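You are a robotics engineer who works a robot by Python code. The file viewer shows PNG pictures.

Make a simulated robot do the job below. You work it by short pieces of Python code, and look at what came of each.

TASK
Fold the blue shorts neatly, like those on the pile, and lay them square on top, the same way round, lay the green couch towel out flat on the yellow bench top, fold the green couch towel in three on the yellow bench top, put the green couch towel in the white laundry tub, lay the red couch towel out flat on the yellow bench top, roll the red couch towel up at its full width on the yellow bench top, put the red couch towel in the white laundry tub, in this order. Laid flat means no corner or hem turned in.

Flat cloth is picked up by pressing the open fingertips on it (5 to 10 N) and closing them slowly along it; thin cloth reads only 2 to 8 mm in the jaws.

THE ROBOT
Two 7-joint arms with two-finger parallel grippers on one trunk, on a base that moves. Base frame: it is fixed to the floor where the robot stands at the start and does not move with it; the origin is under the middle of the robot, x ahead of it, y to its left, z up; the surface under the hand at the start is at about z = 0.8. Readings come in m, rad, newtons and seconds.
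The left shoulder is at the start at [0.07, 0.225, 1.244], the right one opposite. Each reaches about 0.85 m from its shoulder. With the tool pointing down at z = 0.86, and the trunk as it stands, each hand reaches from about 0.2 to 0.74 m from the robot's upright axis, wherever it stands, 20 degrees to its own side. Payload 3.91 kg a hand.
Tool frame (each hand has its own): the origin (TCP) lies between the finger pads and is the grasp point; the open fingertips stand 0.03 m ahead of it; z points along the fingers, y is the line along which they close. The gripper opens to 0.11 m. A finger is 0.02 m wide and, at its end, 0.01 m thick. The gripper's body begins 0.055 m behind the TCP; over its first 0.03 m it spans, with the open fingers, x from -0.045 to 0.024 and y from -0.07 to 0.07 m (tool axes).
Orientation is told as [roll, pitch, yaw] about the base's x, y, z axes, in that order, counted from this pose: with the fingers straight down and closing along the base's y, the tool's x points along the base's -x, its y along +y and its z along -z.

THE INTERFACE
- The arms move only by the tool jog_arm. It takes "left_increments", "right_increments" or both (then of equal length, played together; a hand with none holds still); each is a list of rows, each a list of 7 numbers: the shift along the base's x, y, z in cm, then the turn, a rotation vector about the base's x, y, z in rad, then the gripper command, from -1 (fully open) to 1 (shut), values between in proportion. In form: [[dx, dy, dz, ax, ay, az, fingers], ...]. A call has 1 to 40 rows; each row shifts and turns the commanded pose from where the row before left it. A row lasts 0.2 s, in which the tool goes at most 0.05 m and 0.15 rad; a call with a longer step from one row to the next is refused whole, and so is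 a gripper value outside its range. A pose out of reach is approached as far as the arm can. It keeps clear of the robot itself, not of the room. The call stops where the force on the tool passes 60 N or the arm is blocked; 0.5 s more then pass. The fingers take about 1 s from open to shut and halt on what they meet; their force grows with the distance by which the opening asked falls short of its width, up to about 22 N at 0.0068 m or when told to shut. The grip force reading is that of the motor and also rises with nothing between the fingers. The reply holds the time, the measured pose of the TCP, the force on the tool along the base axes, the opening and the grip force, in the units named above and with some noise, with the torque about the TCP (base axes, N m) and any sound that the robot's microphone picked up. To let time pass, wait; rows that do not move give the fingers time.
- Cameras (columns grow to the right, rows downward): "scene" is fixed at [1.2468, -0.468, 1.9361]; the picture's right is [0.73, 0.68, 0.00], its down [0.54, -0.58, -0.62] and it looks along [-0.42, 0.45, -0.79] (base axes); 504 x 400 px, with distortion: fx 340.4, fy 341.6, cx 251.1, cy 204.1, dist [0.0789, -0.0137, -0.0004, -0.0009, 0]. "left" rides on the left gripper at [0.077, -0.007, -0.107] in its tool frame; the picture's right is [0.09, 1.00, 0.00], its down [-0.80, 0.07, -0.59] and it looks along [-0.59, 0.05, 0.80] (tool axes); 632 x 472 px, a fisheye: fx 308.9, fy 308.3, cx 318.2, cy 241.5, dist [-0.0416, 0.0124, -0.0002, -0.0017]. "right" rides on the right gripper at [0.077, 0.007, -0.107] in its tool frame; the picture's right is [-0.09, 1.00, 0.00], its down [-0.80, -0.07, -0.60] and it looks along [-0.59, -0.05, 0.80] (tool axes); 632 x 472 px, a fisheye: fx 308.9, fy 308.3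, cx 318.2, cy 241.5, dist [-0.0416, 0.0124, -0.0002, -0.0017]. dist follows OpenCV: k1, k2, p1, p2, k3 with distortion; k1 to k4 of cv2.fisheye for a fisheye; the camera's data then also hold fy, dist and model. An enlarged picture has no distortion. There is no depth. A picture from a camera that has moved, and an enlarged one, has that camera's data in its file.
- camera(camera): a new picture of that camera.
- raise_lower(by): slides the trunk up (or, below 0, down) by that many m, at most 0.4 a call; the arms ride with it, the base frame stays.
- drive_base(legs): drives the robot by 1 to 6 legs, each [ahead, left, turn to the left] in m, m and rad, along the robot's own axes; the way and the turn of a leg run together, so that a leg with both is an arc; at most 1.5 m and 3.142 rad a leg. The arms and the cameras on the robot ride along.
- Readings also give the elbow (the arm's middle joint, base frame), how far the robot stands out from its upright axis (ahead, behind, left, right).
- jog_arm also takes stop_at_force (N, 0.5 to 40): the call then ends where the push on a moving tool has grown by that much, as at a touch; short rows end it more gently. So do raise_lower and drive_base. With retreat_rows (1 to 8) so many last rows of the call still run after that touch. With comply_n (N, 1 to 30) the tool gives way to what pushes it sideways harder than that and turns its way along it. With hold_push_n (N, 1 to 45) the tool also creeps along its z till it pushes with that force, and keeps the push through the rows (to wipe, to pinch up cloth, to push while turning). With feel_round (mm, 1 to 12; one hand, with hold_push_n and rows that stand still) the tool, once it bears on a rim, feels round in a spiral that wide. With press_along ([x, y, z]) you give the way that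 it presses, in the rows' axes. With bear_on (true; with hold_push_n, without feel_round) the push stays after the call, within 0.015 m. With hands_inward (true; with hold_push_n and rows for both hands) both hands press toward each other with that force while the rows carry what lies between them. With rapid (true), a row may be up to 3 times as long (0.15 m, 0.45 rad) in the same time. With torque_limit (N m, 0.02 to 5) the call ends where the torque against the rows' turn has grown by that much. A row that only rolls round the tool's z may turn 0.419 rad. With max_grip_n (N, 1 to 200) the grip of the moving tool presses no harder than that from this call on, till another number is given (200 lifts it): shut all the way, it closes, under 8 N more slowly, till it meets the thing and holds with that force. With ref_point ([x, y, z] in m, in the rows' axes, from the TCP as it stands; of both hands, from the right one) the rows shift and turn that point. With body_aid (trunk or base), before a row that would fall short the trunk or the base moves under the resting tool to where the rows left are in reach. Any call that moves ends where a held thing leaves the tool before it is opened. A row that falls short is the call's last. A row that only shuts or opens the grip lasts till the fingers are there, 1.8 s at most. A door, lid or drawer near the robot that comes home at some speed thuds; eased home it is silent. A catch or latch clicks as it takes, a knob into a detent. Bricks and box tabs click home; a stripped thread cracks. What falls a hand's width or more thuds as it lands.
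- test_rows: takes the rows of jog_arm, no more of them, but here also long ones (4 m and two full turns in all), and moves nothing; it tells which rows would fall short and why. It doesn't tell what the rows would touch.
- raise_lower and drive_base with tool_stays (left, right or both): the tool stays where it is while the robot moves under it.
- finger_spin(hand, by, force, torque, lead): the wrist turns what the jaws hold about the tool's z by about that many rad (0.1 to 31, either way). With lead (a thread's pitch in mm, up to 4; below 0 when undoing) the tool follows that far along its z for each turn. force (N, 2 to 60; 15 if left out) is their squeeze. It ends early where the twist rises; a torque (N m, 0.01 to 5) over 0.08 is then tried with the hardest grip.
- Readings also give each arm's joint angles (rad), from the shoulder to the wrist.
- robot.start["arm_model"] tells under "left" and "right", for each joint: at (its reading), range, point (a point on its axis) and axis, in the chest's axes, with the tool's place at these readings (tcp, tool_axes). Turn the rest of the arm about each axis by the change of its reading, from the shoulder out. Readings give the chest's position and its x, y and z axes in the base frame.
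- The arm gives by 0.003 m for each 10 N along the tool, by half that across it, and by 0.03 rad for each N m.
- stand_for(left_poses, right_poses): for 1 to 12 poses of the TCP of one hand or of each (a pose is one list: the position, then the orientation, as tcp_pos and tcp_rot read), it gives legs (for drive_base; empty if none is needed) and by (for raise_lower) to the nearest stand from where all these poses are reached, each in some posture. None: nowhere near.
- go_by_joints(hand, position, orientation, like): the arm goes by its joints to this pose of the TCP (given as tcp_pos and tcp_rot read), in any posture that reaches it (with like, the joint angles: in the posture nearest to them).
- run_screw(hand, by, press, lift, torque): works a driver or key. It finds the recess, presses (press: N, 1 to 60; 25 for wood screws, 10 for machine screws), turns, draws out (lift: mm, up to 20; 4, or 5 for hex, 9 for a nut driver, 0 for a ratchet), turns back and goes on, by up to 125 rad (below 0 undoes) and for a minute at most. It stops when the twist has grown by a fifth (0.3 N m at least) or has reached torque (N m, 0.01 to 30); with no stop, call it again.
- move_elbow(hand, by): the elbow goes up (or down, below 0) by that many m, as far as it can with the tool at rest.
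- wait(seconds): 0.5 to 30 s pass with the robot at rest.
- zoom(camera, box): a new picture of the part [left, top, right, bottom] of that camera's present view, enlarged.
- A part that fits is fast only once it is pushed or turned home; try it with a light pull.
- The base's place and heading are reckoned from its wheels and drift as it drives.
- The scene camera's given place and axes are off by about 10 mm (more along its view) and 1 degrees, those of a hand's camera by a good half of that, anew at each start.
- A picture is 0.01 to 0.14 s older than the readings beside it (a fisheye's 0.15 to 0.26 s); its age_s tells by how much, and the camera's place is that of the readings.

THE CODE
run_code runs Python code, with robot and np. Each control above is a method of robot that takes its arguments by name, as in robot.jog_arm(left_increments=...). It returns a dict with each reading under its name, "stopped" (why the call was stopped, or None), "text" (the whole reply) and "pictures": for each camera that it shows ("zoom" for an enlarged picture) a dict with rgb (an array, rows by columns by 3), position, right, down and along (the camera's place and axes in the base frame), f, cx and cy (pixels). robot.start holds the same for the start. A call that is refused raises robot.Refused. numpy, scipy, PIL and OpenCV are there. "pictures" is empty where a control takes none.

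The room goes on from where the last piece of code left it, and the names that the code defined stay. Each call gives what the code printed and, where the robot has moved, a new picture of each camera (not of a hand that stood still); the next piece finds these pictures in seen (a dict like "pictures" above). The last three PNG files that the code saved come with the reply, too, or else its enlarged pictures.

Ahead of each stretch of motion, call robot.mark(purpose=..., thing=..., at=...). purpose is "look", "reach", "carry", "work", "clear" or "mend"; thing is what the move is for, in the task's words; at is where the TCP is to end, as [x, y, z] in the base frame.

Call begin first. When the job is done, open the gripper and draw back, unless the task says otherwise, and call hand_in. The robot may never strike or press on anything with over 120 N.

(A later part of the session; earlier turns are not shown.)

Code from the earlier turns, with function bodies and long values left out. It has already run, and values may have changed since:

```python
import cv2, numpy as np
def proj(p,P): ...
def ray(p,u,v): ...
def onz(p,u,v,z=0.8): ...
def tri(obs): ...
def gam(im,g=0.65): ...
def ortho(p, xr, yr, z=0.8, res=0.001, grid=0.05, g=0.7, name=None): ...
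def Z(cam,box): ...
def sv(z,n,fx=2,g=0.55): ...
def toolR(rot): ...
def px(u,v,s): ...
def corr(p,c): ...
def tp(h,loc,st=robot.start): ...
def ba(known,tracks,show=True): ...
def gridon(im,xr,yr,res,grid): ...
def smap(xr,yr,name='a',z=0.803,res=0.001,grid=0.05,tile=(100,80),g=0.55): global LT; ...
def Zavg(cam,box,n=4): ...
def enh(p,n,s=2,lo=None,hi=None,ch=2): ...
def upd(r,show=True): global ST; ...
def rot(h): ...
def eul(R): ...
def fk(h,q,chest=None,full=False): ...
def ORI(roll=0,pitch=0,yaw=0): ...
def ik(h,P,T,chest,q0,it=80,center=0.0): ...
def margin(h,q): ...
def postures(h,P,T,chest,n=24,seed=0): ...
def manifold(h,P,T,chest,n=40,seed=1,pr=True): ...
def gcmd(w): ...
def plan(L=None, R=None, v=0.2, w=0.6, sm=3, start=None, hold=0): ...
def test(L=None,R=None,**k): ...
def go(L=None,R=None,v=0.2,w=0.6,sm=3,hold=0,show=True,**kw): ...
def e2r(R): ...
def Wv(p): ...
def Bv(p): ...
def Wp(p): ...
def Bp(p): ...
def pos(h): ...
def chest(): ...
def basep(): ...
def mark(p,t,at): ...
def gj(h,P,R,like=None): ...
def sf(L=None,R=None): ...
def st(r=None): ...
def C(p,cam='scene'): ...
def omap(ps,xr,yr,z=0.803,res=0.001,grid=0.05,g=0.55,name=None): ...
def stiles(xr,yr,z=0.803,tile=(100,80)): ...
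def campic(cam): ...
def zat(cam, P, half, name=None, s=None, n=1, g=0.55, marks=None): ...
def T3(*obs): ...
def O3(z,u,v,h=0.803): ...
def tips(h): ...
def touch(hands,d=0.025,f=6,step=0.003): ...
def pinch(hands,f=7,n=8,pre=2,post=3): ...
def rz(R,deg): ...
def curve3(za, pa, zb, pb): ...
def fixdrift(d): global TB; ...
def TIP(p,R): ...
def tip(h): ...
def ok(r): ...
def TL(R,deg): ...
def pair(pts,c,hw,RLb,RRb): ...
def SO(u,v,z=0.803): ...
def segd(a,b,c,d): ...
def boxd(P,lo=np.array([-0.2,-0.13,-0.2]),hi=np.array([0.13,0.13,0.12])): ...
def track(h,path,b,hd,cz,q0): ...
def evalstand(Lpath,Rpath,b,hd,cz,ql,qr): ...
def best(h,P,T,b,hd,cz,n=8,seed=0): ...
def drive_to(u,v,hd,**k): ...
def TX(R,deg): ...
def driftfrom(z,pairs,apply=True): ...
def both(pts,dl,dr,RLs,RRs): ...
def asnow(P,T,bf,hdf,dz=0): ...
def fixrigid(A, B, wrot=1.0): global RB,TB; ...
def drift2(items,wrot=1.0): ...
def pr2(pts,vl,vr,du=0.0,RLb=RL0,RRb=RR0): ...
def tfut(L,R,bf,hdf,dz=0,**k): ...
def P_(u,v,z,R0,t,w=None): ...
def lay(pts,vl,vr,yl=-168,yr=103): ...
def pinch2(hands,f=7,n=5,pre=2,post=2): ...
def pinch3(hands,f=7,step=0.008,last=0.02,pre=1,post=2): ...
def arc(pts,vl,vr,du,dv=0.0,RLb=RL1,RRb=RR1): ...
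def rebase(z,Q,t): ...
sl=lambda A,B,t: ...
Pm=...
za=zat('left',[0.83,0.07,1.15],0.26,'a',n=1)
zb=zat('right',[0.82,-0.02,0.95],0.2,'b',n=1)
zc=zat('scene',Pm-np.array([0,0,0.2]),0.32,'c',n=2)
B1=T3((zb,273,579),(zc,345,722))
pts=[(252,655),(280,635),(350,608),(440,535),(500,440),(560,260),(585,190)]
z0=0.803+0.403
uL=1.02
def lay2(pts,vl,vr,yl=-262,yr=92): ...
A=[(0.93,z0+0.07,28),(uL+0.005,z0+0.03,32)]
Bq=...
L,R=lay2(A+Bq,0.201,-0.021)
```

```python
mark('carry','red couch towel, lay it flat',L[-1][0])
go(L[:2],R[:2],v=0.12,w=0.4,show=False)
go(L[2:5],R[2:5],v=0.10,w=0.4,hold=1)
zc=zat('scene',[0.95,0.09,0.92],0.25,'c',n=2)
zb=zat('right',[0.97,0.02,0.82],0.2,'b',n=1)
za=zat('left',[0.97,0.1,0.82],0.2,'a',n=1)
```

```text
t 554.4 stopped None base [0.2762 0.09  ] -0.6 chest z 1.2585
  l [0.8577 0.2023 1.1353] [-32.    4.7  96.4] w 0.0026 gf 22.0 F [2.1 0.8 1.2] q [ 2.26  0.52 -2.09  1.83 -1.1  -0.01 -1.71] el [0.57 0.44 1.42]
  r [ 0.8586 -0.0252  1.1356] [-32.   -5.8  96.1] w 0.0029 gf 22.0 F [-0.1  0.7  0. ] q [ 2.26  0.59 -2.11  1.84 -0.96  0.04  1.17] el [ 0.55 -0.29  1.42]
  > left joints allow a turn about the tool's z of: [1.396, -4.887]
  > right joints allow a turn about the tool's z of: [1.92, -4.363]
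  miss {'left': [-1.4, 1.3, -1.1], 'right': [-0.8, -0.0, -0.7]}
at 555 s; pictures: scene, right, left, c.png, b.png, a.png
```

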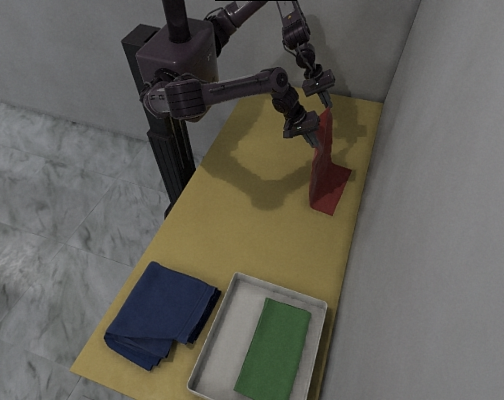

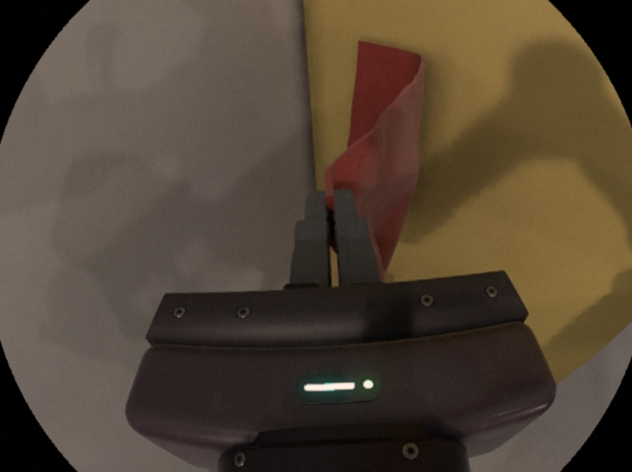

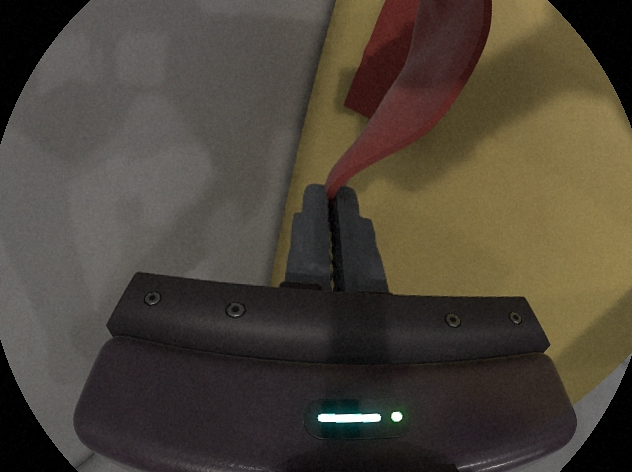

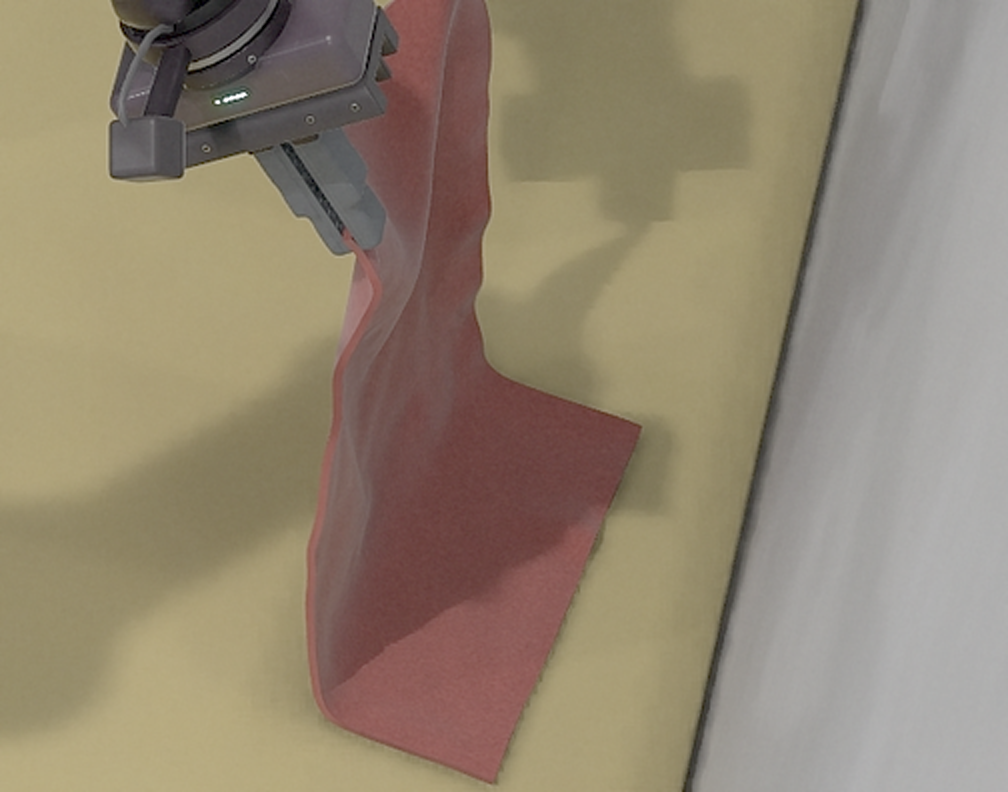

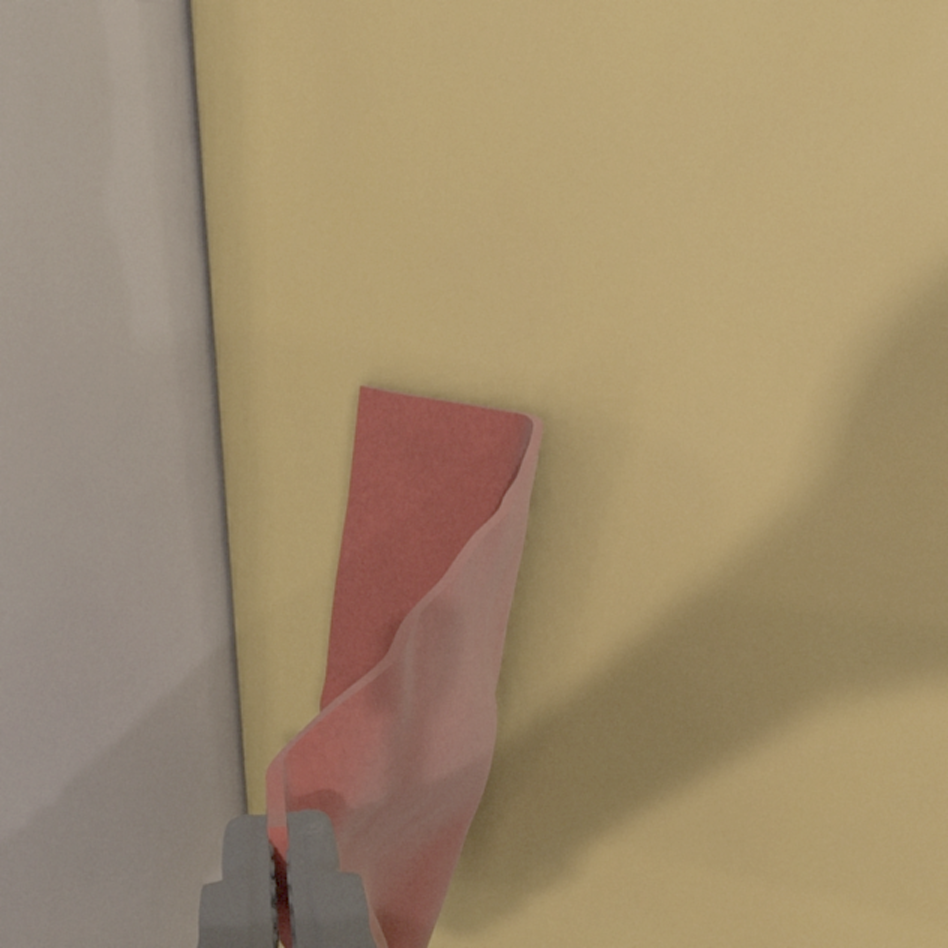

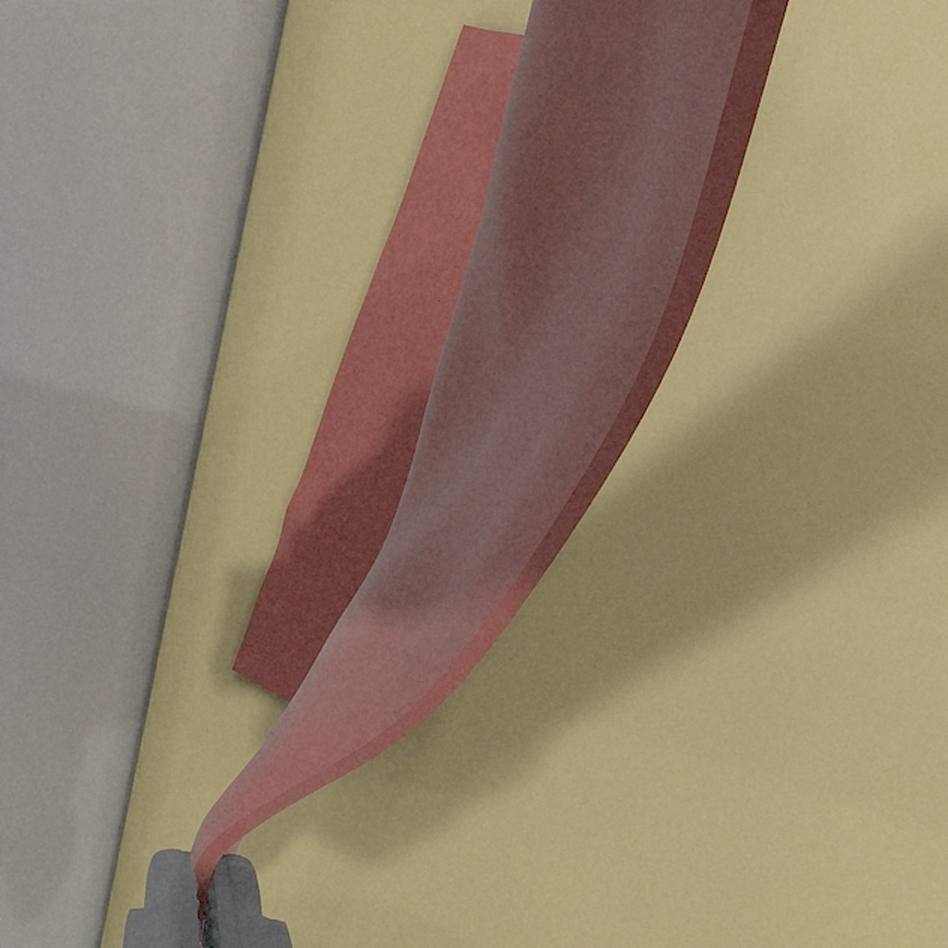

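```python
c1=O3(za,464,26,0.806); c2=O3(za,233,669,0.806); print(c1,c2,np.linalg.norm(c1-c2))
print(O3(zb,360,387,0.806),O3(zb,520,415,0.806))
print(O3(zc,495,782,0.806),O3(zc,641,426,0.806),O3(zc,335,722,0.806),O3(zc,500,374,0.806))
```

```text
[ 0.9945 -0.0666  0.806 ] [1.0236 0.2046 0.806 ] 0.2727353692977023
[ 0.9953 -0.0686  0.806 ] [ 0.9109 -0.0586  0.806 ]
[ 0.9991 -0.0726  0.806 ] [1.0258 0.2038 0.806 ] [ 0.9109 -0.0626  0.806 ] [0.9405 0.2176 0.806 ]
at 555 s; pictures: none, as the robot has not moved
```

```python
def lay3(pts,yl=-266,yr=91):
    L=[];R=[]
    for u,z,t,vl,vr in pts:
        a=TL(ORI(0,0,yl),t); b=TL(ORI(0,-6,yr),t)
        L.append((TIP([u,vl,z],a),a)); R.append((TIP([u,vr,z],b),b))
    return L,R
L,R=lay3([(0.77,z0-0.19,33,0.198,-0.036),(0.675,z0-0.29,34,0.195,-0.045),(0.615,0.845,35,0.194,-0.048),(0.585,0.815,35,0.194,-0.048)])
r=test(L,R,v=0.12)
if ok(r):
    mark('carry','red couch towel, lay it flat',L[-1][0])
    go(L,R,v=0.12,w=0.4,hold=1)
    zc=zat('scene',[0.78,0.07,0.81],0.28,'c',n=2)
    zb=zat('right',tip('right'),0.06,'b',n=1)
    za=zat('left',tip('left')+np.array([0,-0.05,0]),0.11,'a',n=1)
```

```text
20 rows: left hand would fall short: row 19 (row 19: the arm would meet the robot's body; short by 0.014 m and 0.0 rad; another posture of the arm reaches the last pose; with body_aid the robot looks for a place from which the rows are in reach)
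at 555 s; pictures: scene
```

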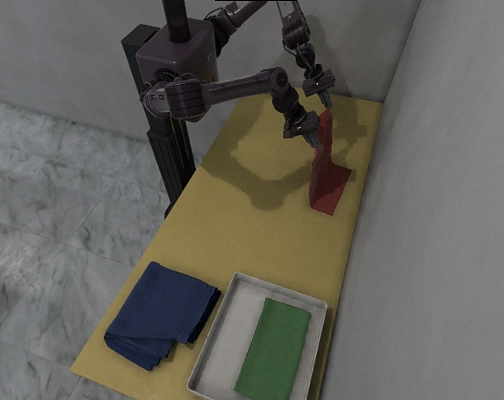

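```python
pp=[(0.77,z0-0.19,32,0.198,-0.036),(0.675,z0-0.29,31,0.195,-0.045),(0.615,0.845,29,0.194,-0.048),(0.586,0.814,27,0.194,-0.048)]
L,R=lay3(pp)
r=test(L,R,v=0.12); o1=ok(r)
L2,R2=lay3(pp+[(0.555,0.816,12,0.194,-0.048)])
r=test(L2,R2,v=0.12)
if o1 and ok(r):
    mark('carry','red couch towel, lay it flat',L[-1][0])
    go(L,R,v=0.12,w=0.4,hold=1)
    zc=zat('scene',[0.78,0.07,0.81],0.28,'c',n=2)
    zb=zat('right',tip('right'),0.06,'b',n=1)
    za=zat('left',tip('left')+np.array([0,-0.05,0]),0.11,'a',n=1)
```

```text
20 rows: every row is in reach
22 rows: every row is in reach
t 560.5 stopped None base [0.2762 0.09  ] -0.6 chest z 1.2585
  l [0.5722 0.1934 0.8415] [-27.    1.4  93.8] w 0.0026 gf 22.0 F [ 1.4  0.4 -0.7] q [ 1.55  0.16 -2.37  2.26 -1.2  -0.92 -0.92] el [0.65 0.34 1.24]
  r [ 0.573  -0.051   0.8411] [-27.3  -5.   93.3] w 0.0029 gf 21.9 F [-0.6  0.4 -0.2] q [ 1.33  0.92 -2.3   2.36 -0.37 -1.08  0.74] el [ 0.53 -0.37  1.2 ]
  > left joints allow a turn about the tool's z of: [2.269, -4.363]
  > right joints allow a turn about the tool's z of: [4.887, -4.189]
  miss {'left': [-0.2, -0.6, 0.8], 'right': [0.5, 0.1, 0.5]}
at 560 s; pictures: scene, right, left, c.png, b.png, a.png
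```

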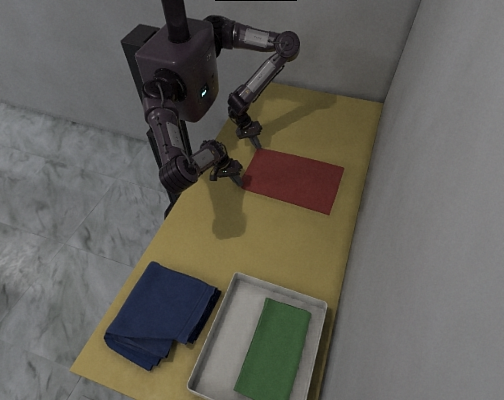

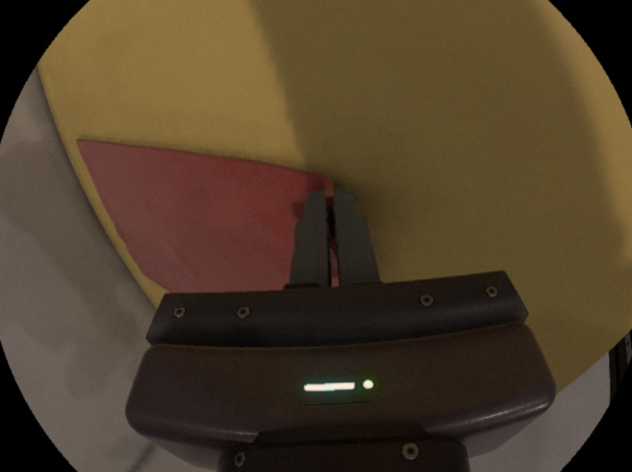

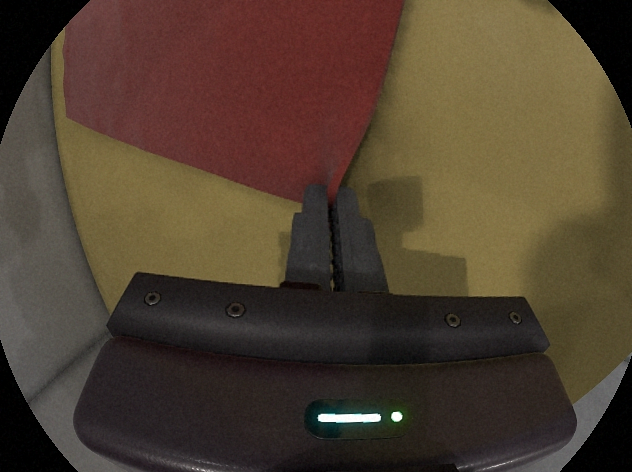

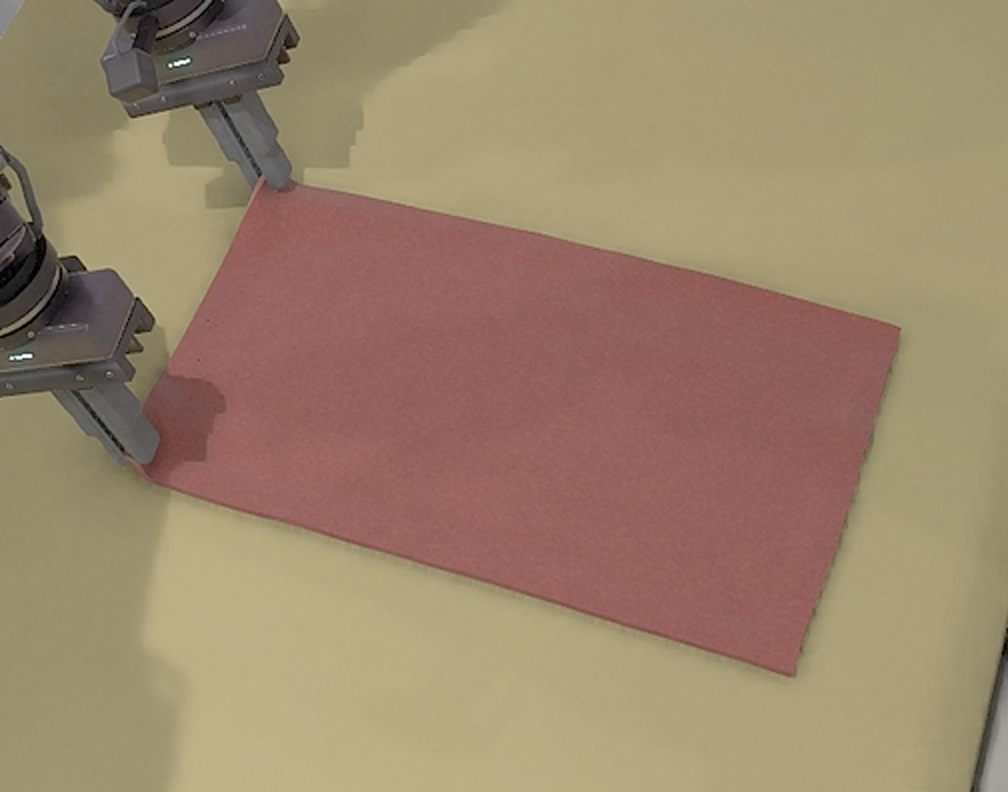

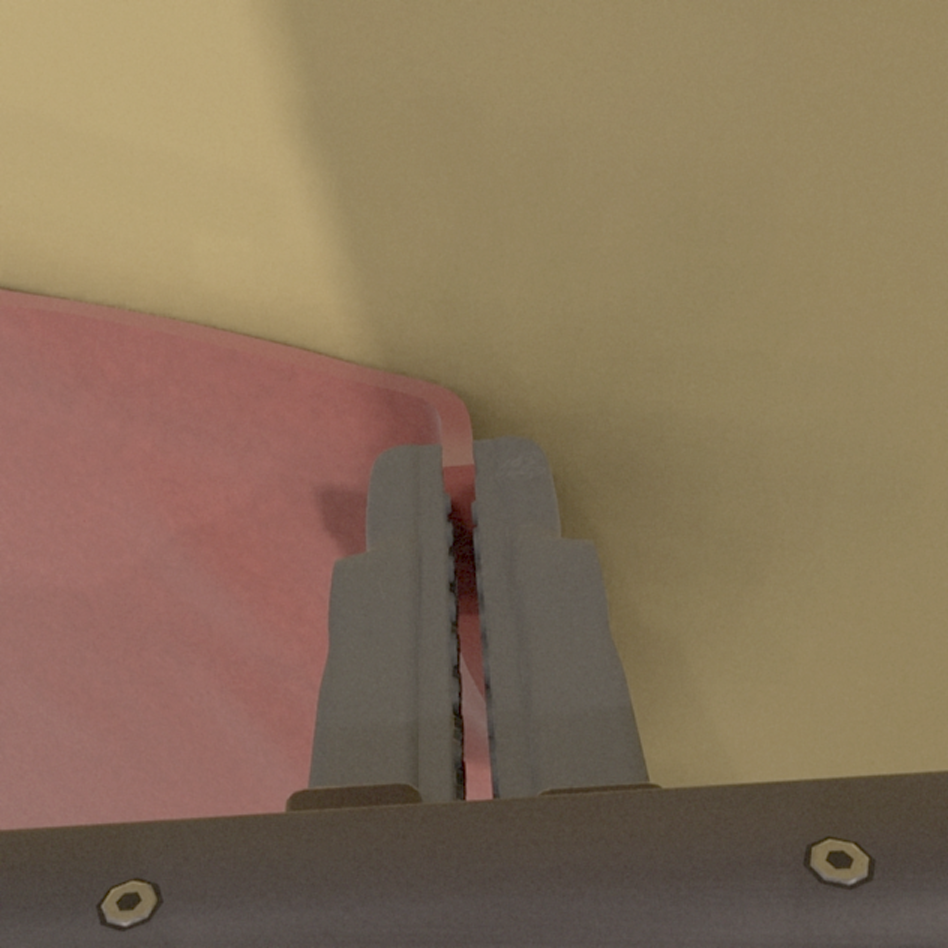

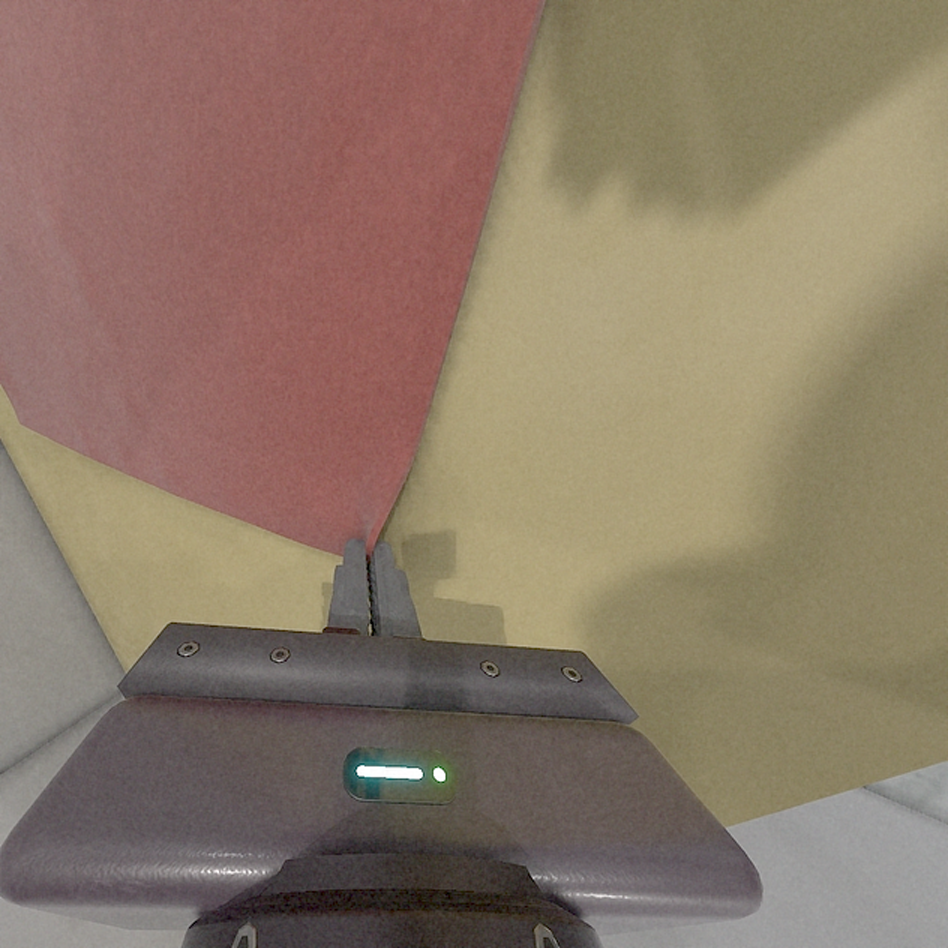

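```python
L,R=lay3([(0.584,0.815,26,0.194,-0.048),(0.556,0.816,13,0.194,-0.048),(0.555,0.83,10,0.194,-0.048),(0.575,0.875,2,0.188,-0.045)])
ws=[0.02,0.02,0.022,0.04]
L=[(a,b,w) for (a,b),w in zip(L,ws)]; R=[(a,b,w) for (a,b),w in zip(R,ws)]
mark('clear','red couch towel',L[-1][0])
go(L[:1],R[:1],v=0.05,hold=2,show=False)
go(L[1:],R[1:],v=0.08,w=0.5)
upd(robot.wait(seconds=1.5),show=False)
smap((0.52,1.08),(-0.13,0.27),'c',z=0.806,res=0.0007)
zb=zat('right',[0.6,-0.04,0.805],0.07,'b',n=1)
za=zat('left',[0.6,0.17,0.805],0.08,'a',n=1)
```

```text
t 564.4 stopped None base [0.2762 0.09  ] -0.6 chest z 1.2586
  l [0.574  0.1885 0.9042] [-2.4  0.2 93.9] w 0.0387 gf 0.1 F [-0.8  0.7 -1.2] q [ 1.7   0.52 -2.08  2.31 -1.16 -0.25 -1.34] el [0.62 0.44 1.28]
  r [ 0.5743 -0.0487  0.9049] [-1.7 -6.  91.2] w 0.0385 gf 0.0 F [ 0.2 -0.1 -0.4] q [ 1.44  0.87 -1.82  2.35 -1.26 -0.33  1.38] el [ 0.55 -0.36  1.23]
  > left joints allow a turn about the tool's z of: [1.745, -4.363]
  > right joints allow a turn about the tool's z of: [1.571, -4.538]
  miss {'left': [0.1, 0.5, -0.8], 'right': [0.3, -0.6, 0.1]}
at 566 s; pictures: scene, right, left, c.png, b.png, a.png
```

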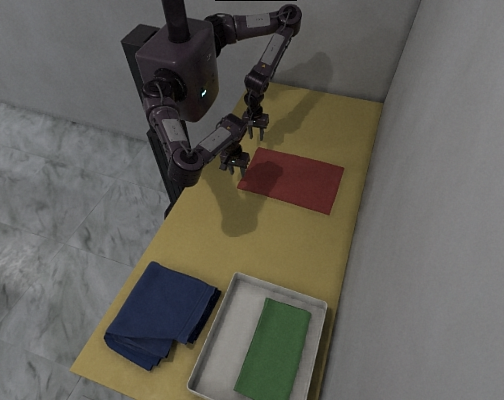

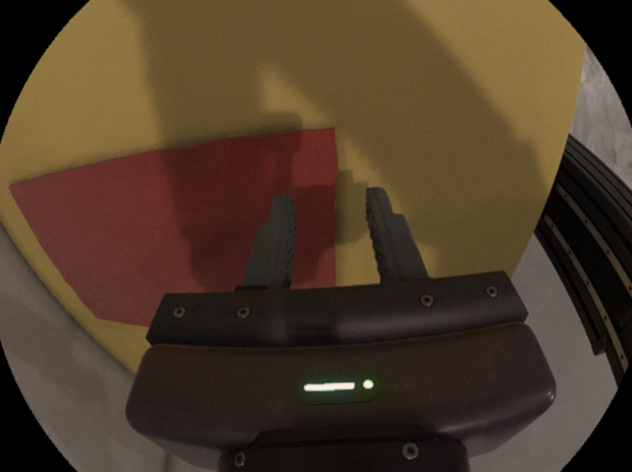

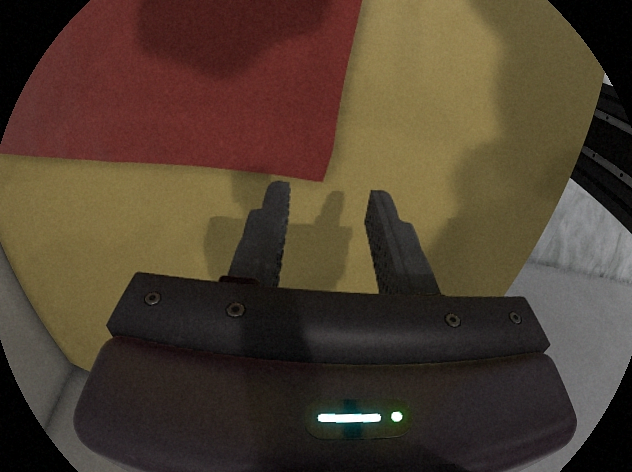

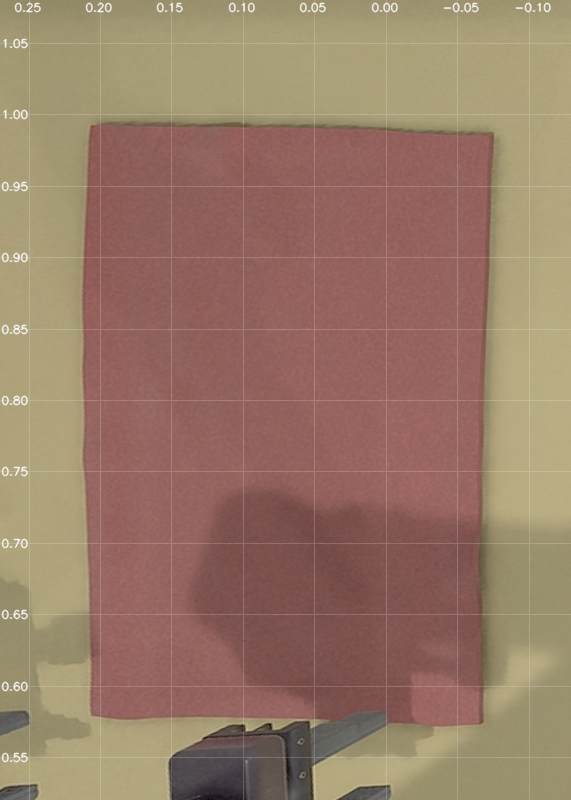

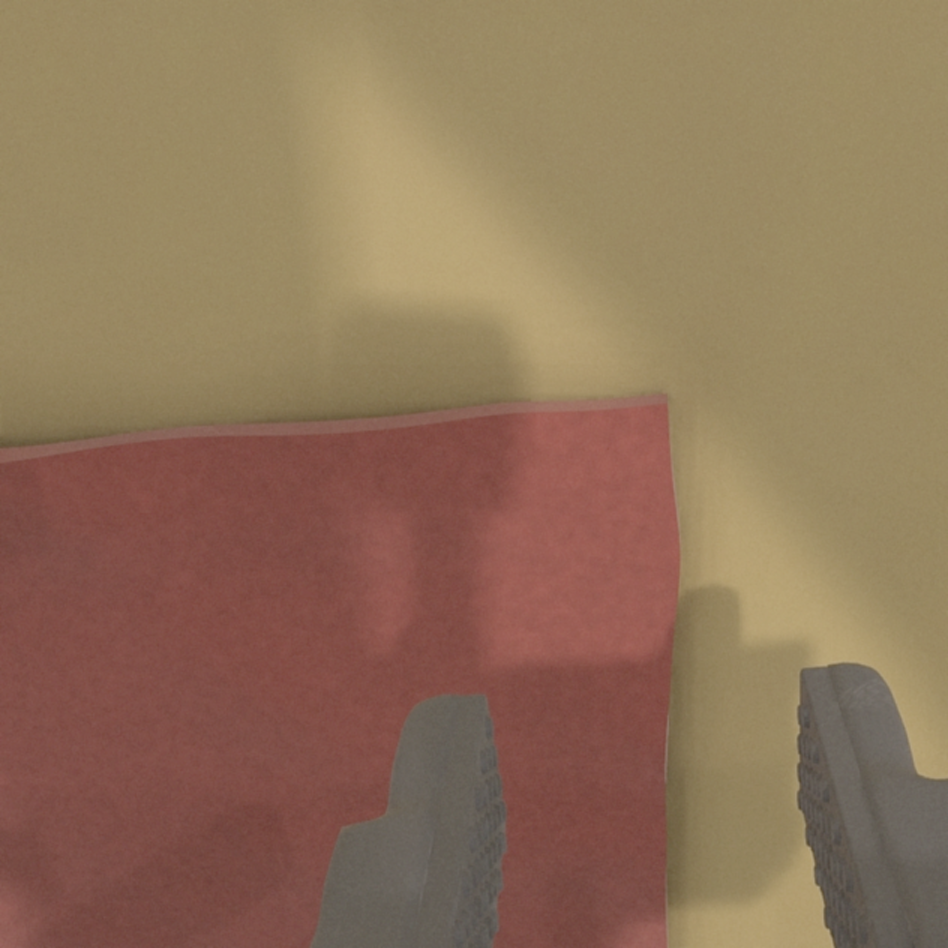

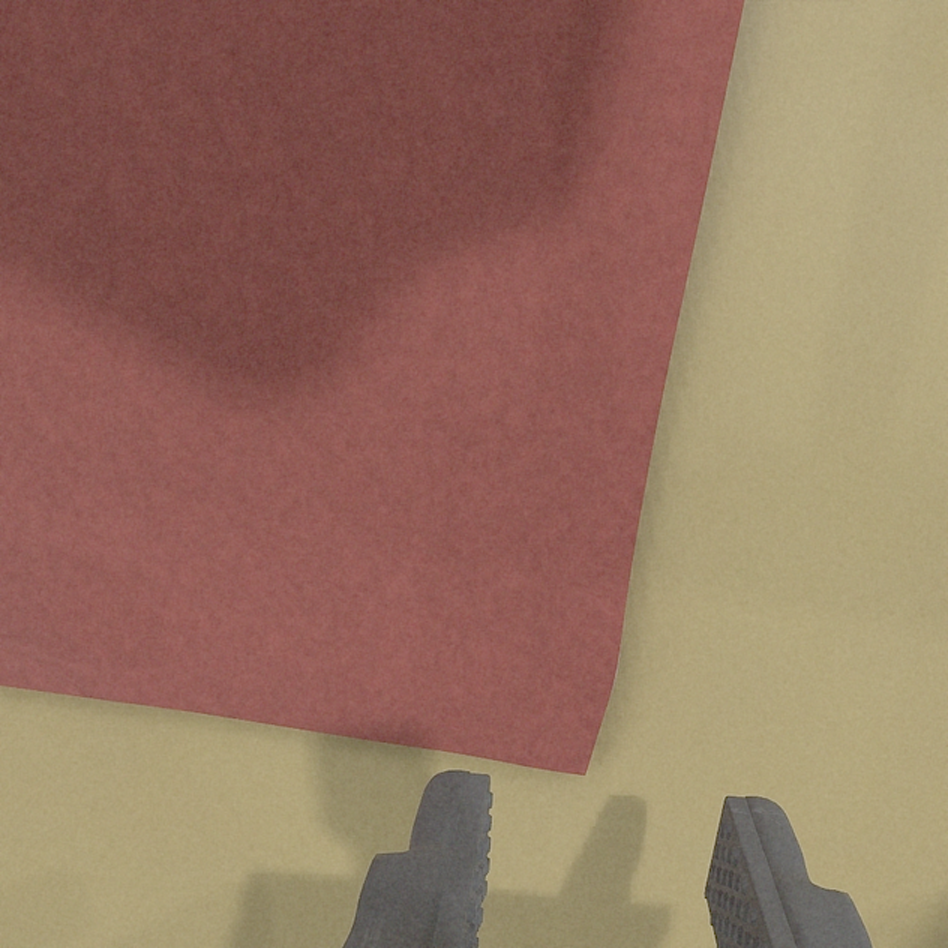

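```python
cs=[O3(zb,667,400,0.806),O3(za,586,775,0.806)]; print(cs)
import io,contextlib
def tq(L,R,**k):
    with contextlib.redirect_stdout(io.StringIO()): r=test(L,R,**k)
    return r['text']
RLi=ORI(0,0,-270); RRo=ORI(0,0,90); RLo=ORI(0,0,-90)
vl,vr=0.165,-0.026
def seq(h,R0,v,u,ts,z=0.815,via=None):
    s=([ (pos(h),via) ] if via is not None else [])+[P_(u,v,0.85,R0,0)]+[P_(u,v,z,R0,t) for t in ts]
    return tq(s,None) if h=='left' else tq(None,s)
for nm,h,R0,v,via in [('Lin','left',RLi,vl,None),('Lout','left',RLo,vl,ORI(0,0,180)),('R','right',RRo,vr,None)]:
    for u in (0.60,0.63,0.66,0.69,0.72,0.76):
        mp=max([t for t in (20,30,40,50) if 'short' not in seq(h,R0,v,u,[t],via=via)]+[0])
        mn=min([t for t in (-30,-40,-50,-60,-70) if 'short' not in seq(h,R0,v,u,[t],z=0.825,via=via)]+[0])
        print(nm,u,mp,mn)
```

```text
[array([ 0.5702, -0.0635,  0.806 ]), array([0.5754, 0.2087, 0.806 ])]
Lin 0.6 40 -60
Lin 0.63 40 -50
Lin 0.66 50 -50
Lin 0.69 50 -40
Lin 0.72 50 -40
Lin 0.76 50 -30
Lout 0.6 40 -60
Lout 0.63 40 -50
Lout 0.66 50 -50
Lout 0.69 50 -40
Lout 0.72 50 -40
Lout 0.76 50 -30
R 0.6 50 -60
R 0.63 50 -50
R 0.66 50 -50
R 0.69 50 -40
R 0.72 50 -40
R 0.76 50 -30
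at 566 s; pictures: scene
```

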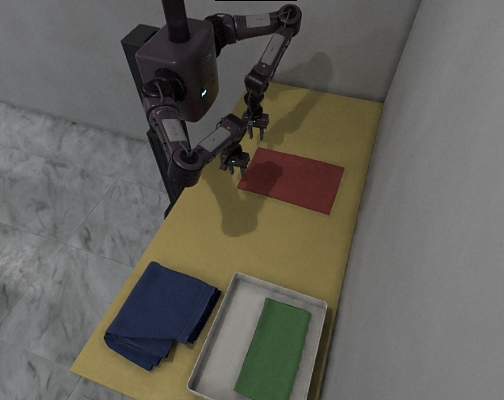

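```python
for p in [(680,550),(668,700),(666,780)]: print(O3(zb,*p,0.806))
for p in [(612,690),(632,570),(655,430)]: print(O3(za,*p,0.806))
RA=ORI(0,0,89); vl,vr=0.167,-0.023
uhL,uhR=0.574,0.5705
def two(pts,du=0.0035,dvl=0,dvr=0):
    L=[];R=[]
    for u,z,t,*w in pts:
        a=TL(RA,t); w=w[0] if w else None
        L.append((TIP([u+du,vl+dvl,z],a),a,w)); R.append((TIP([u,vr+dvr,z],a),a,w))
    return L,R
L,R=two([(uhR+0.019,0.83,0,0.05),(uhR+0.019,0.808,0,0.05)])
r=test(L,R)
if ok(r):
    mark('reach','red couch towel, near hem',L[-1][0])
    go(L,R,v=0.08,show=False)
    mark('work','red couch towel, pinch the hem',L[-1][0])
    pinch3(['left','right'])
    zb=zat('right',tip('right'),0.05,'b',n=1)
    za=zat('left',tip('left')+np.array([0,-0.03,0]),0.07,'a',n=1)
    zc=zat('scene',[0.61,0.06,0.81],0.14,'c',n=2)
    print(tip('left'),tip('right'))
```

```text
[ 0.569  -0.0375  0.806 ]
[ 0.5723 -0.007   0.806 ]
[0.5734 0.0118 0.806 ]
[0.573  0.1862 0.806 ]
[0.5737 0.1592 0.806 ]
[0.5744 0.1325 0.806 ]
4 rows: every row is in reach
t 574.2 stopped None base [0.2762 0.09  ] -0.6 chest z 1.2581
  l [0.5949 0.1665 0.8331] [-0.1 -0.2 88.9] w 0.0094 gf 21.6 F [1.5 1.8 6.8] q [ 1.55  0.4  -2.15  2.04 -1.04 -0.28 -1.57] el [0.64 0.41 1.24]
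  r [ 0.5903 -0.0223  0.8332] [-0.1  0.1 89. ] w 0.0049 gf 22.4 F [-2.   0.4  7.1] q [ 1.36  0.6  -1.95  2.07 -1.2  -0.39  1.44] el [ 0.6  -0.29  1.2 ]
  > left_mean force: [0.41, 1.07, 6.1]
  > right_mean force: [-0.62, -0.11, 5.41]
  > left joints allow a turn about the tool's z of: [1.571, -4.712]
  > right joints allow a turn about the tool's z of: [1.571, -4.712]
[0.595  0.1666 0.8031] [ 0.5904 -0.0224  0.8032]
at 574 s; pictures: scene, right, left, b.png, a.png, c.png
```

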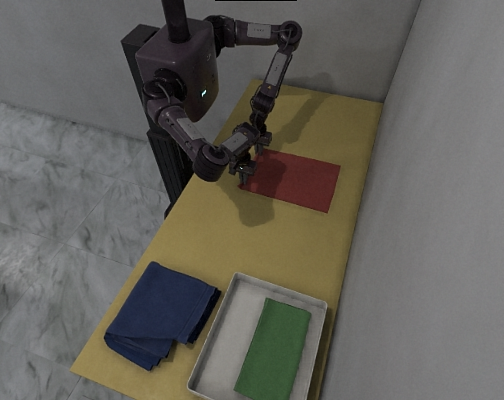

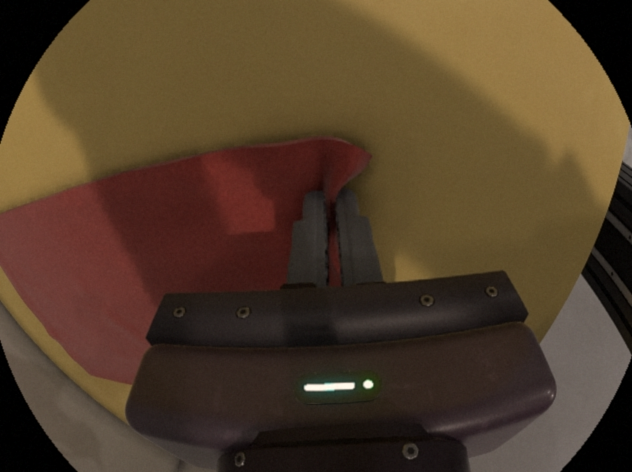

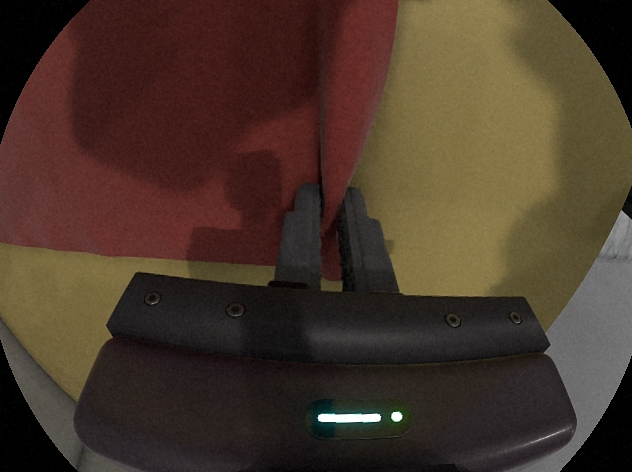

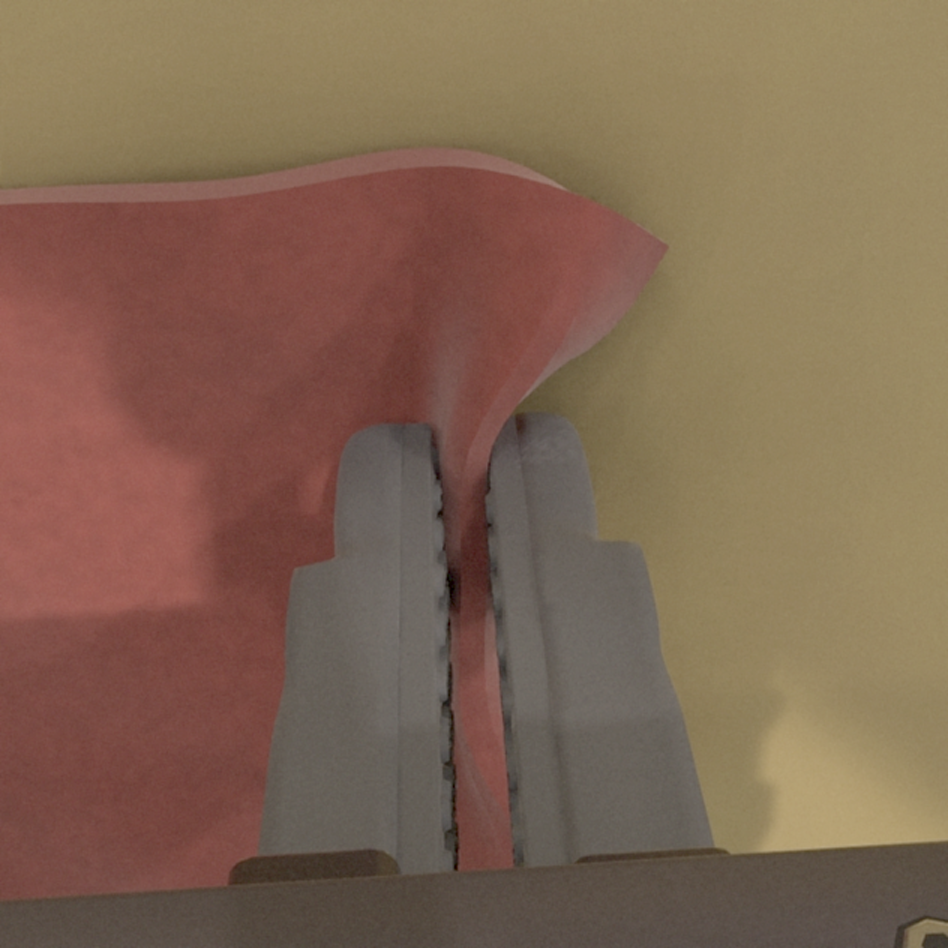

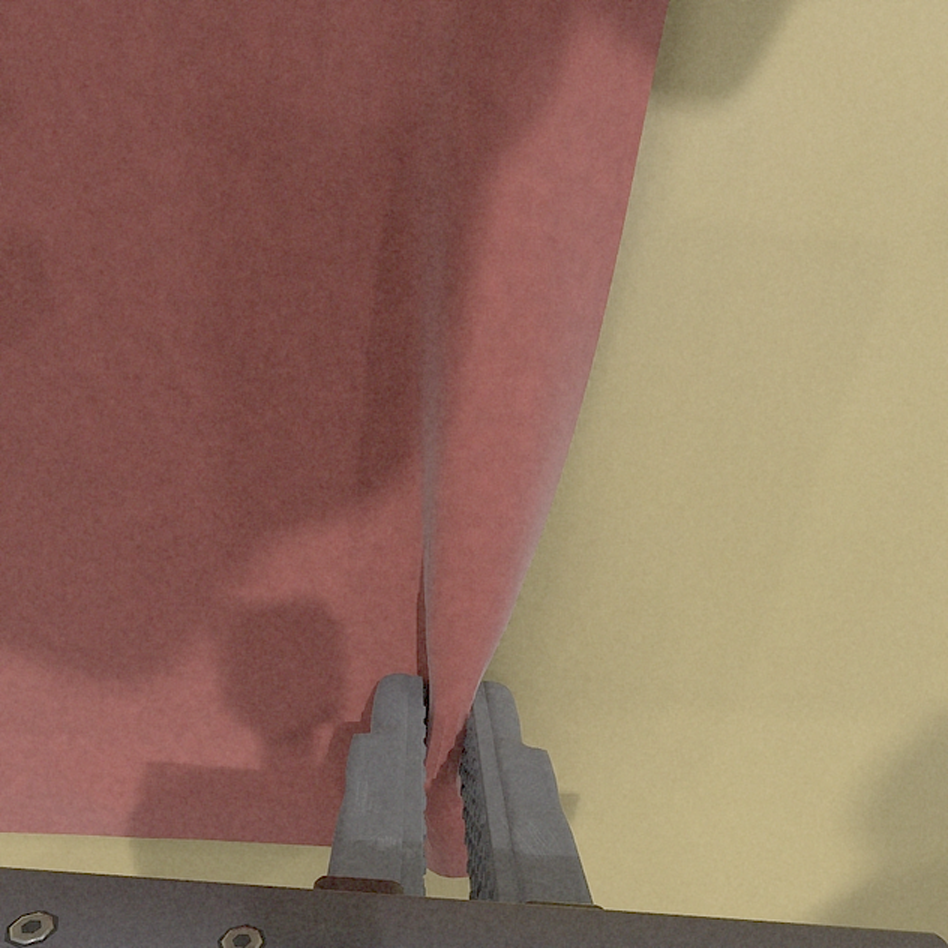

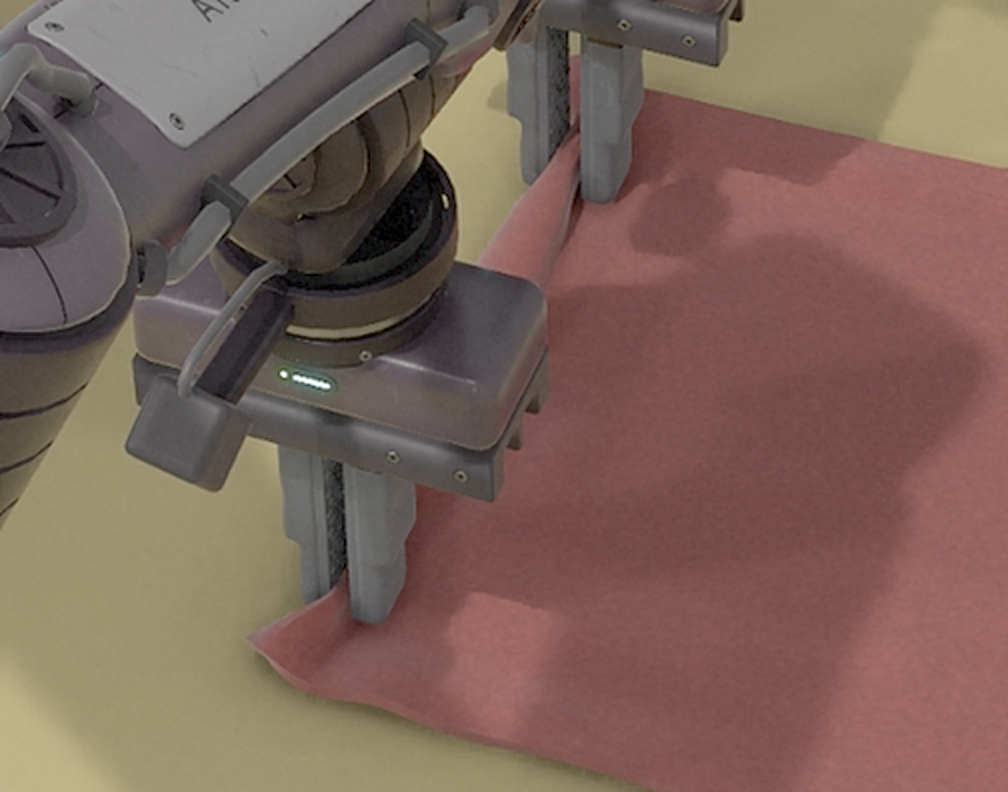

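```python
zb=zat('right',tip('right')+np.array([0,0,0.008]),0.022,'b',n=2,g=0.45)
za=zat('left',tip('left')+np.array([0,0,0.008]),0.025,'a',n=2,g=0.45)
smap((0.52,1.02),(-0.13,0.27),'c',z=0.806,res=0.0006)
```

```text
at 574 s; pictures: b.png, a.png, c.png
```

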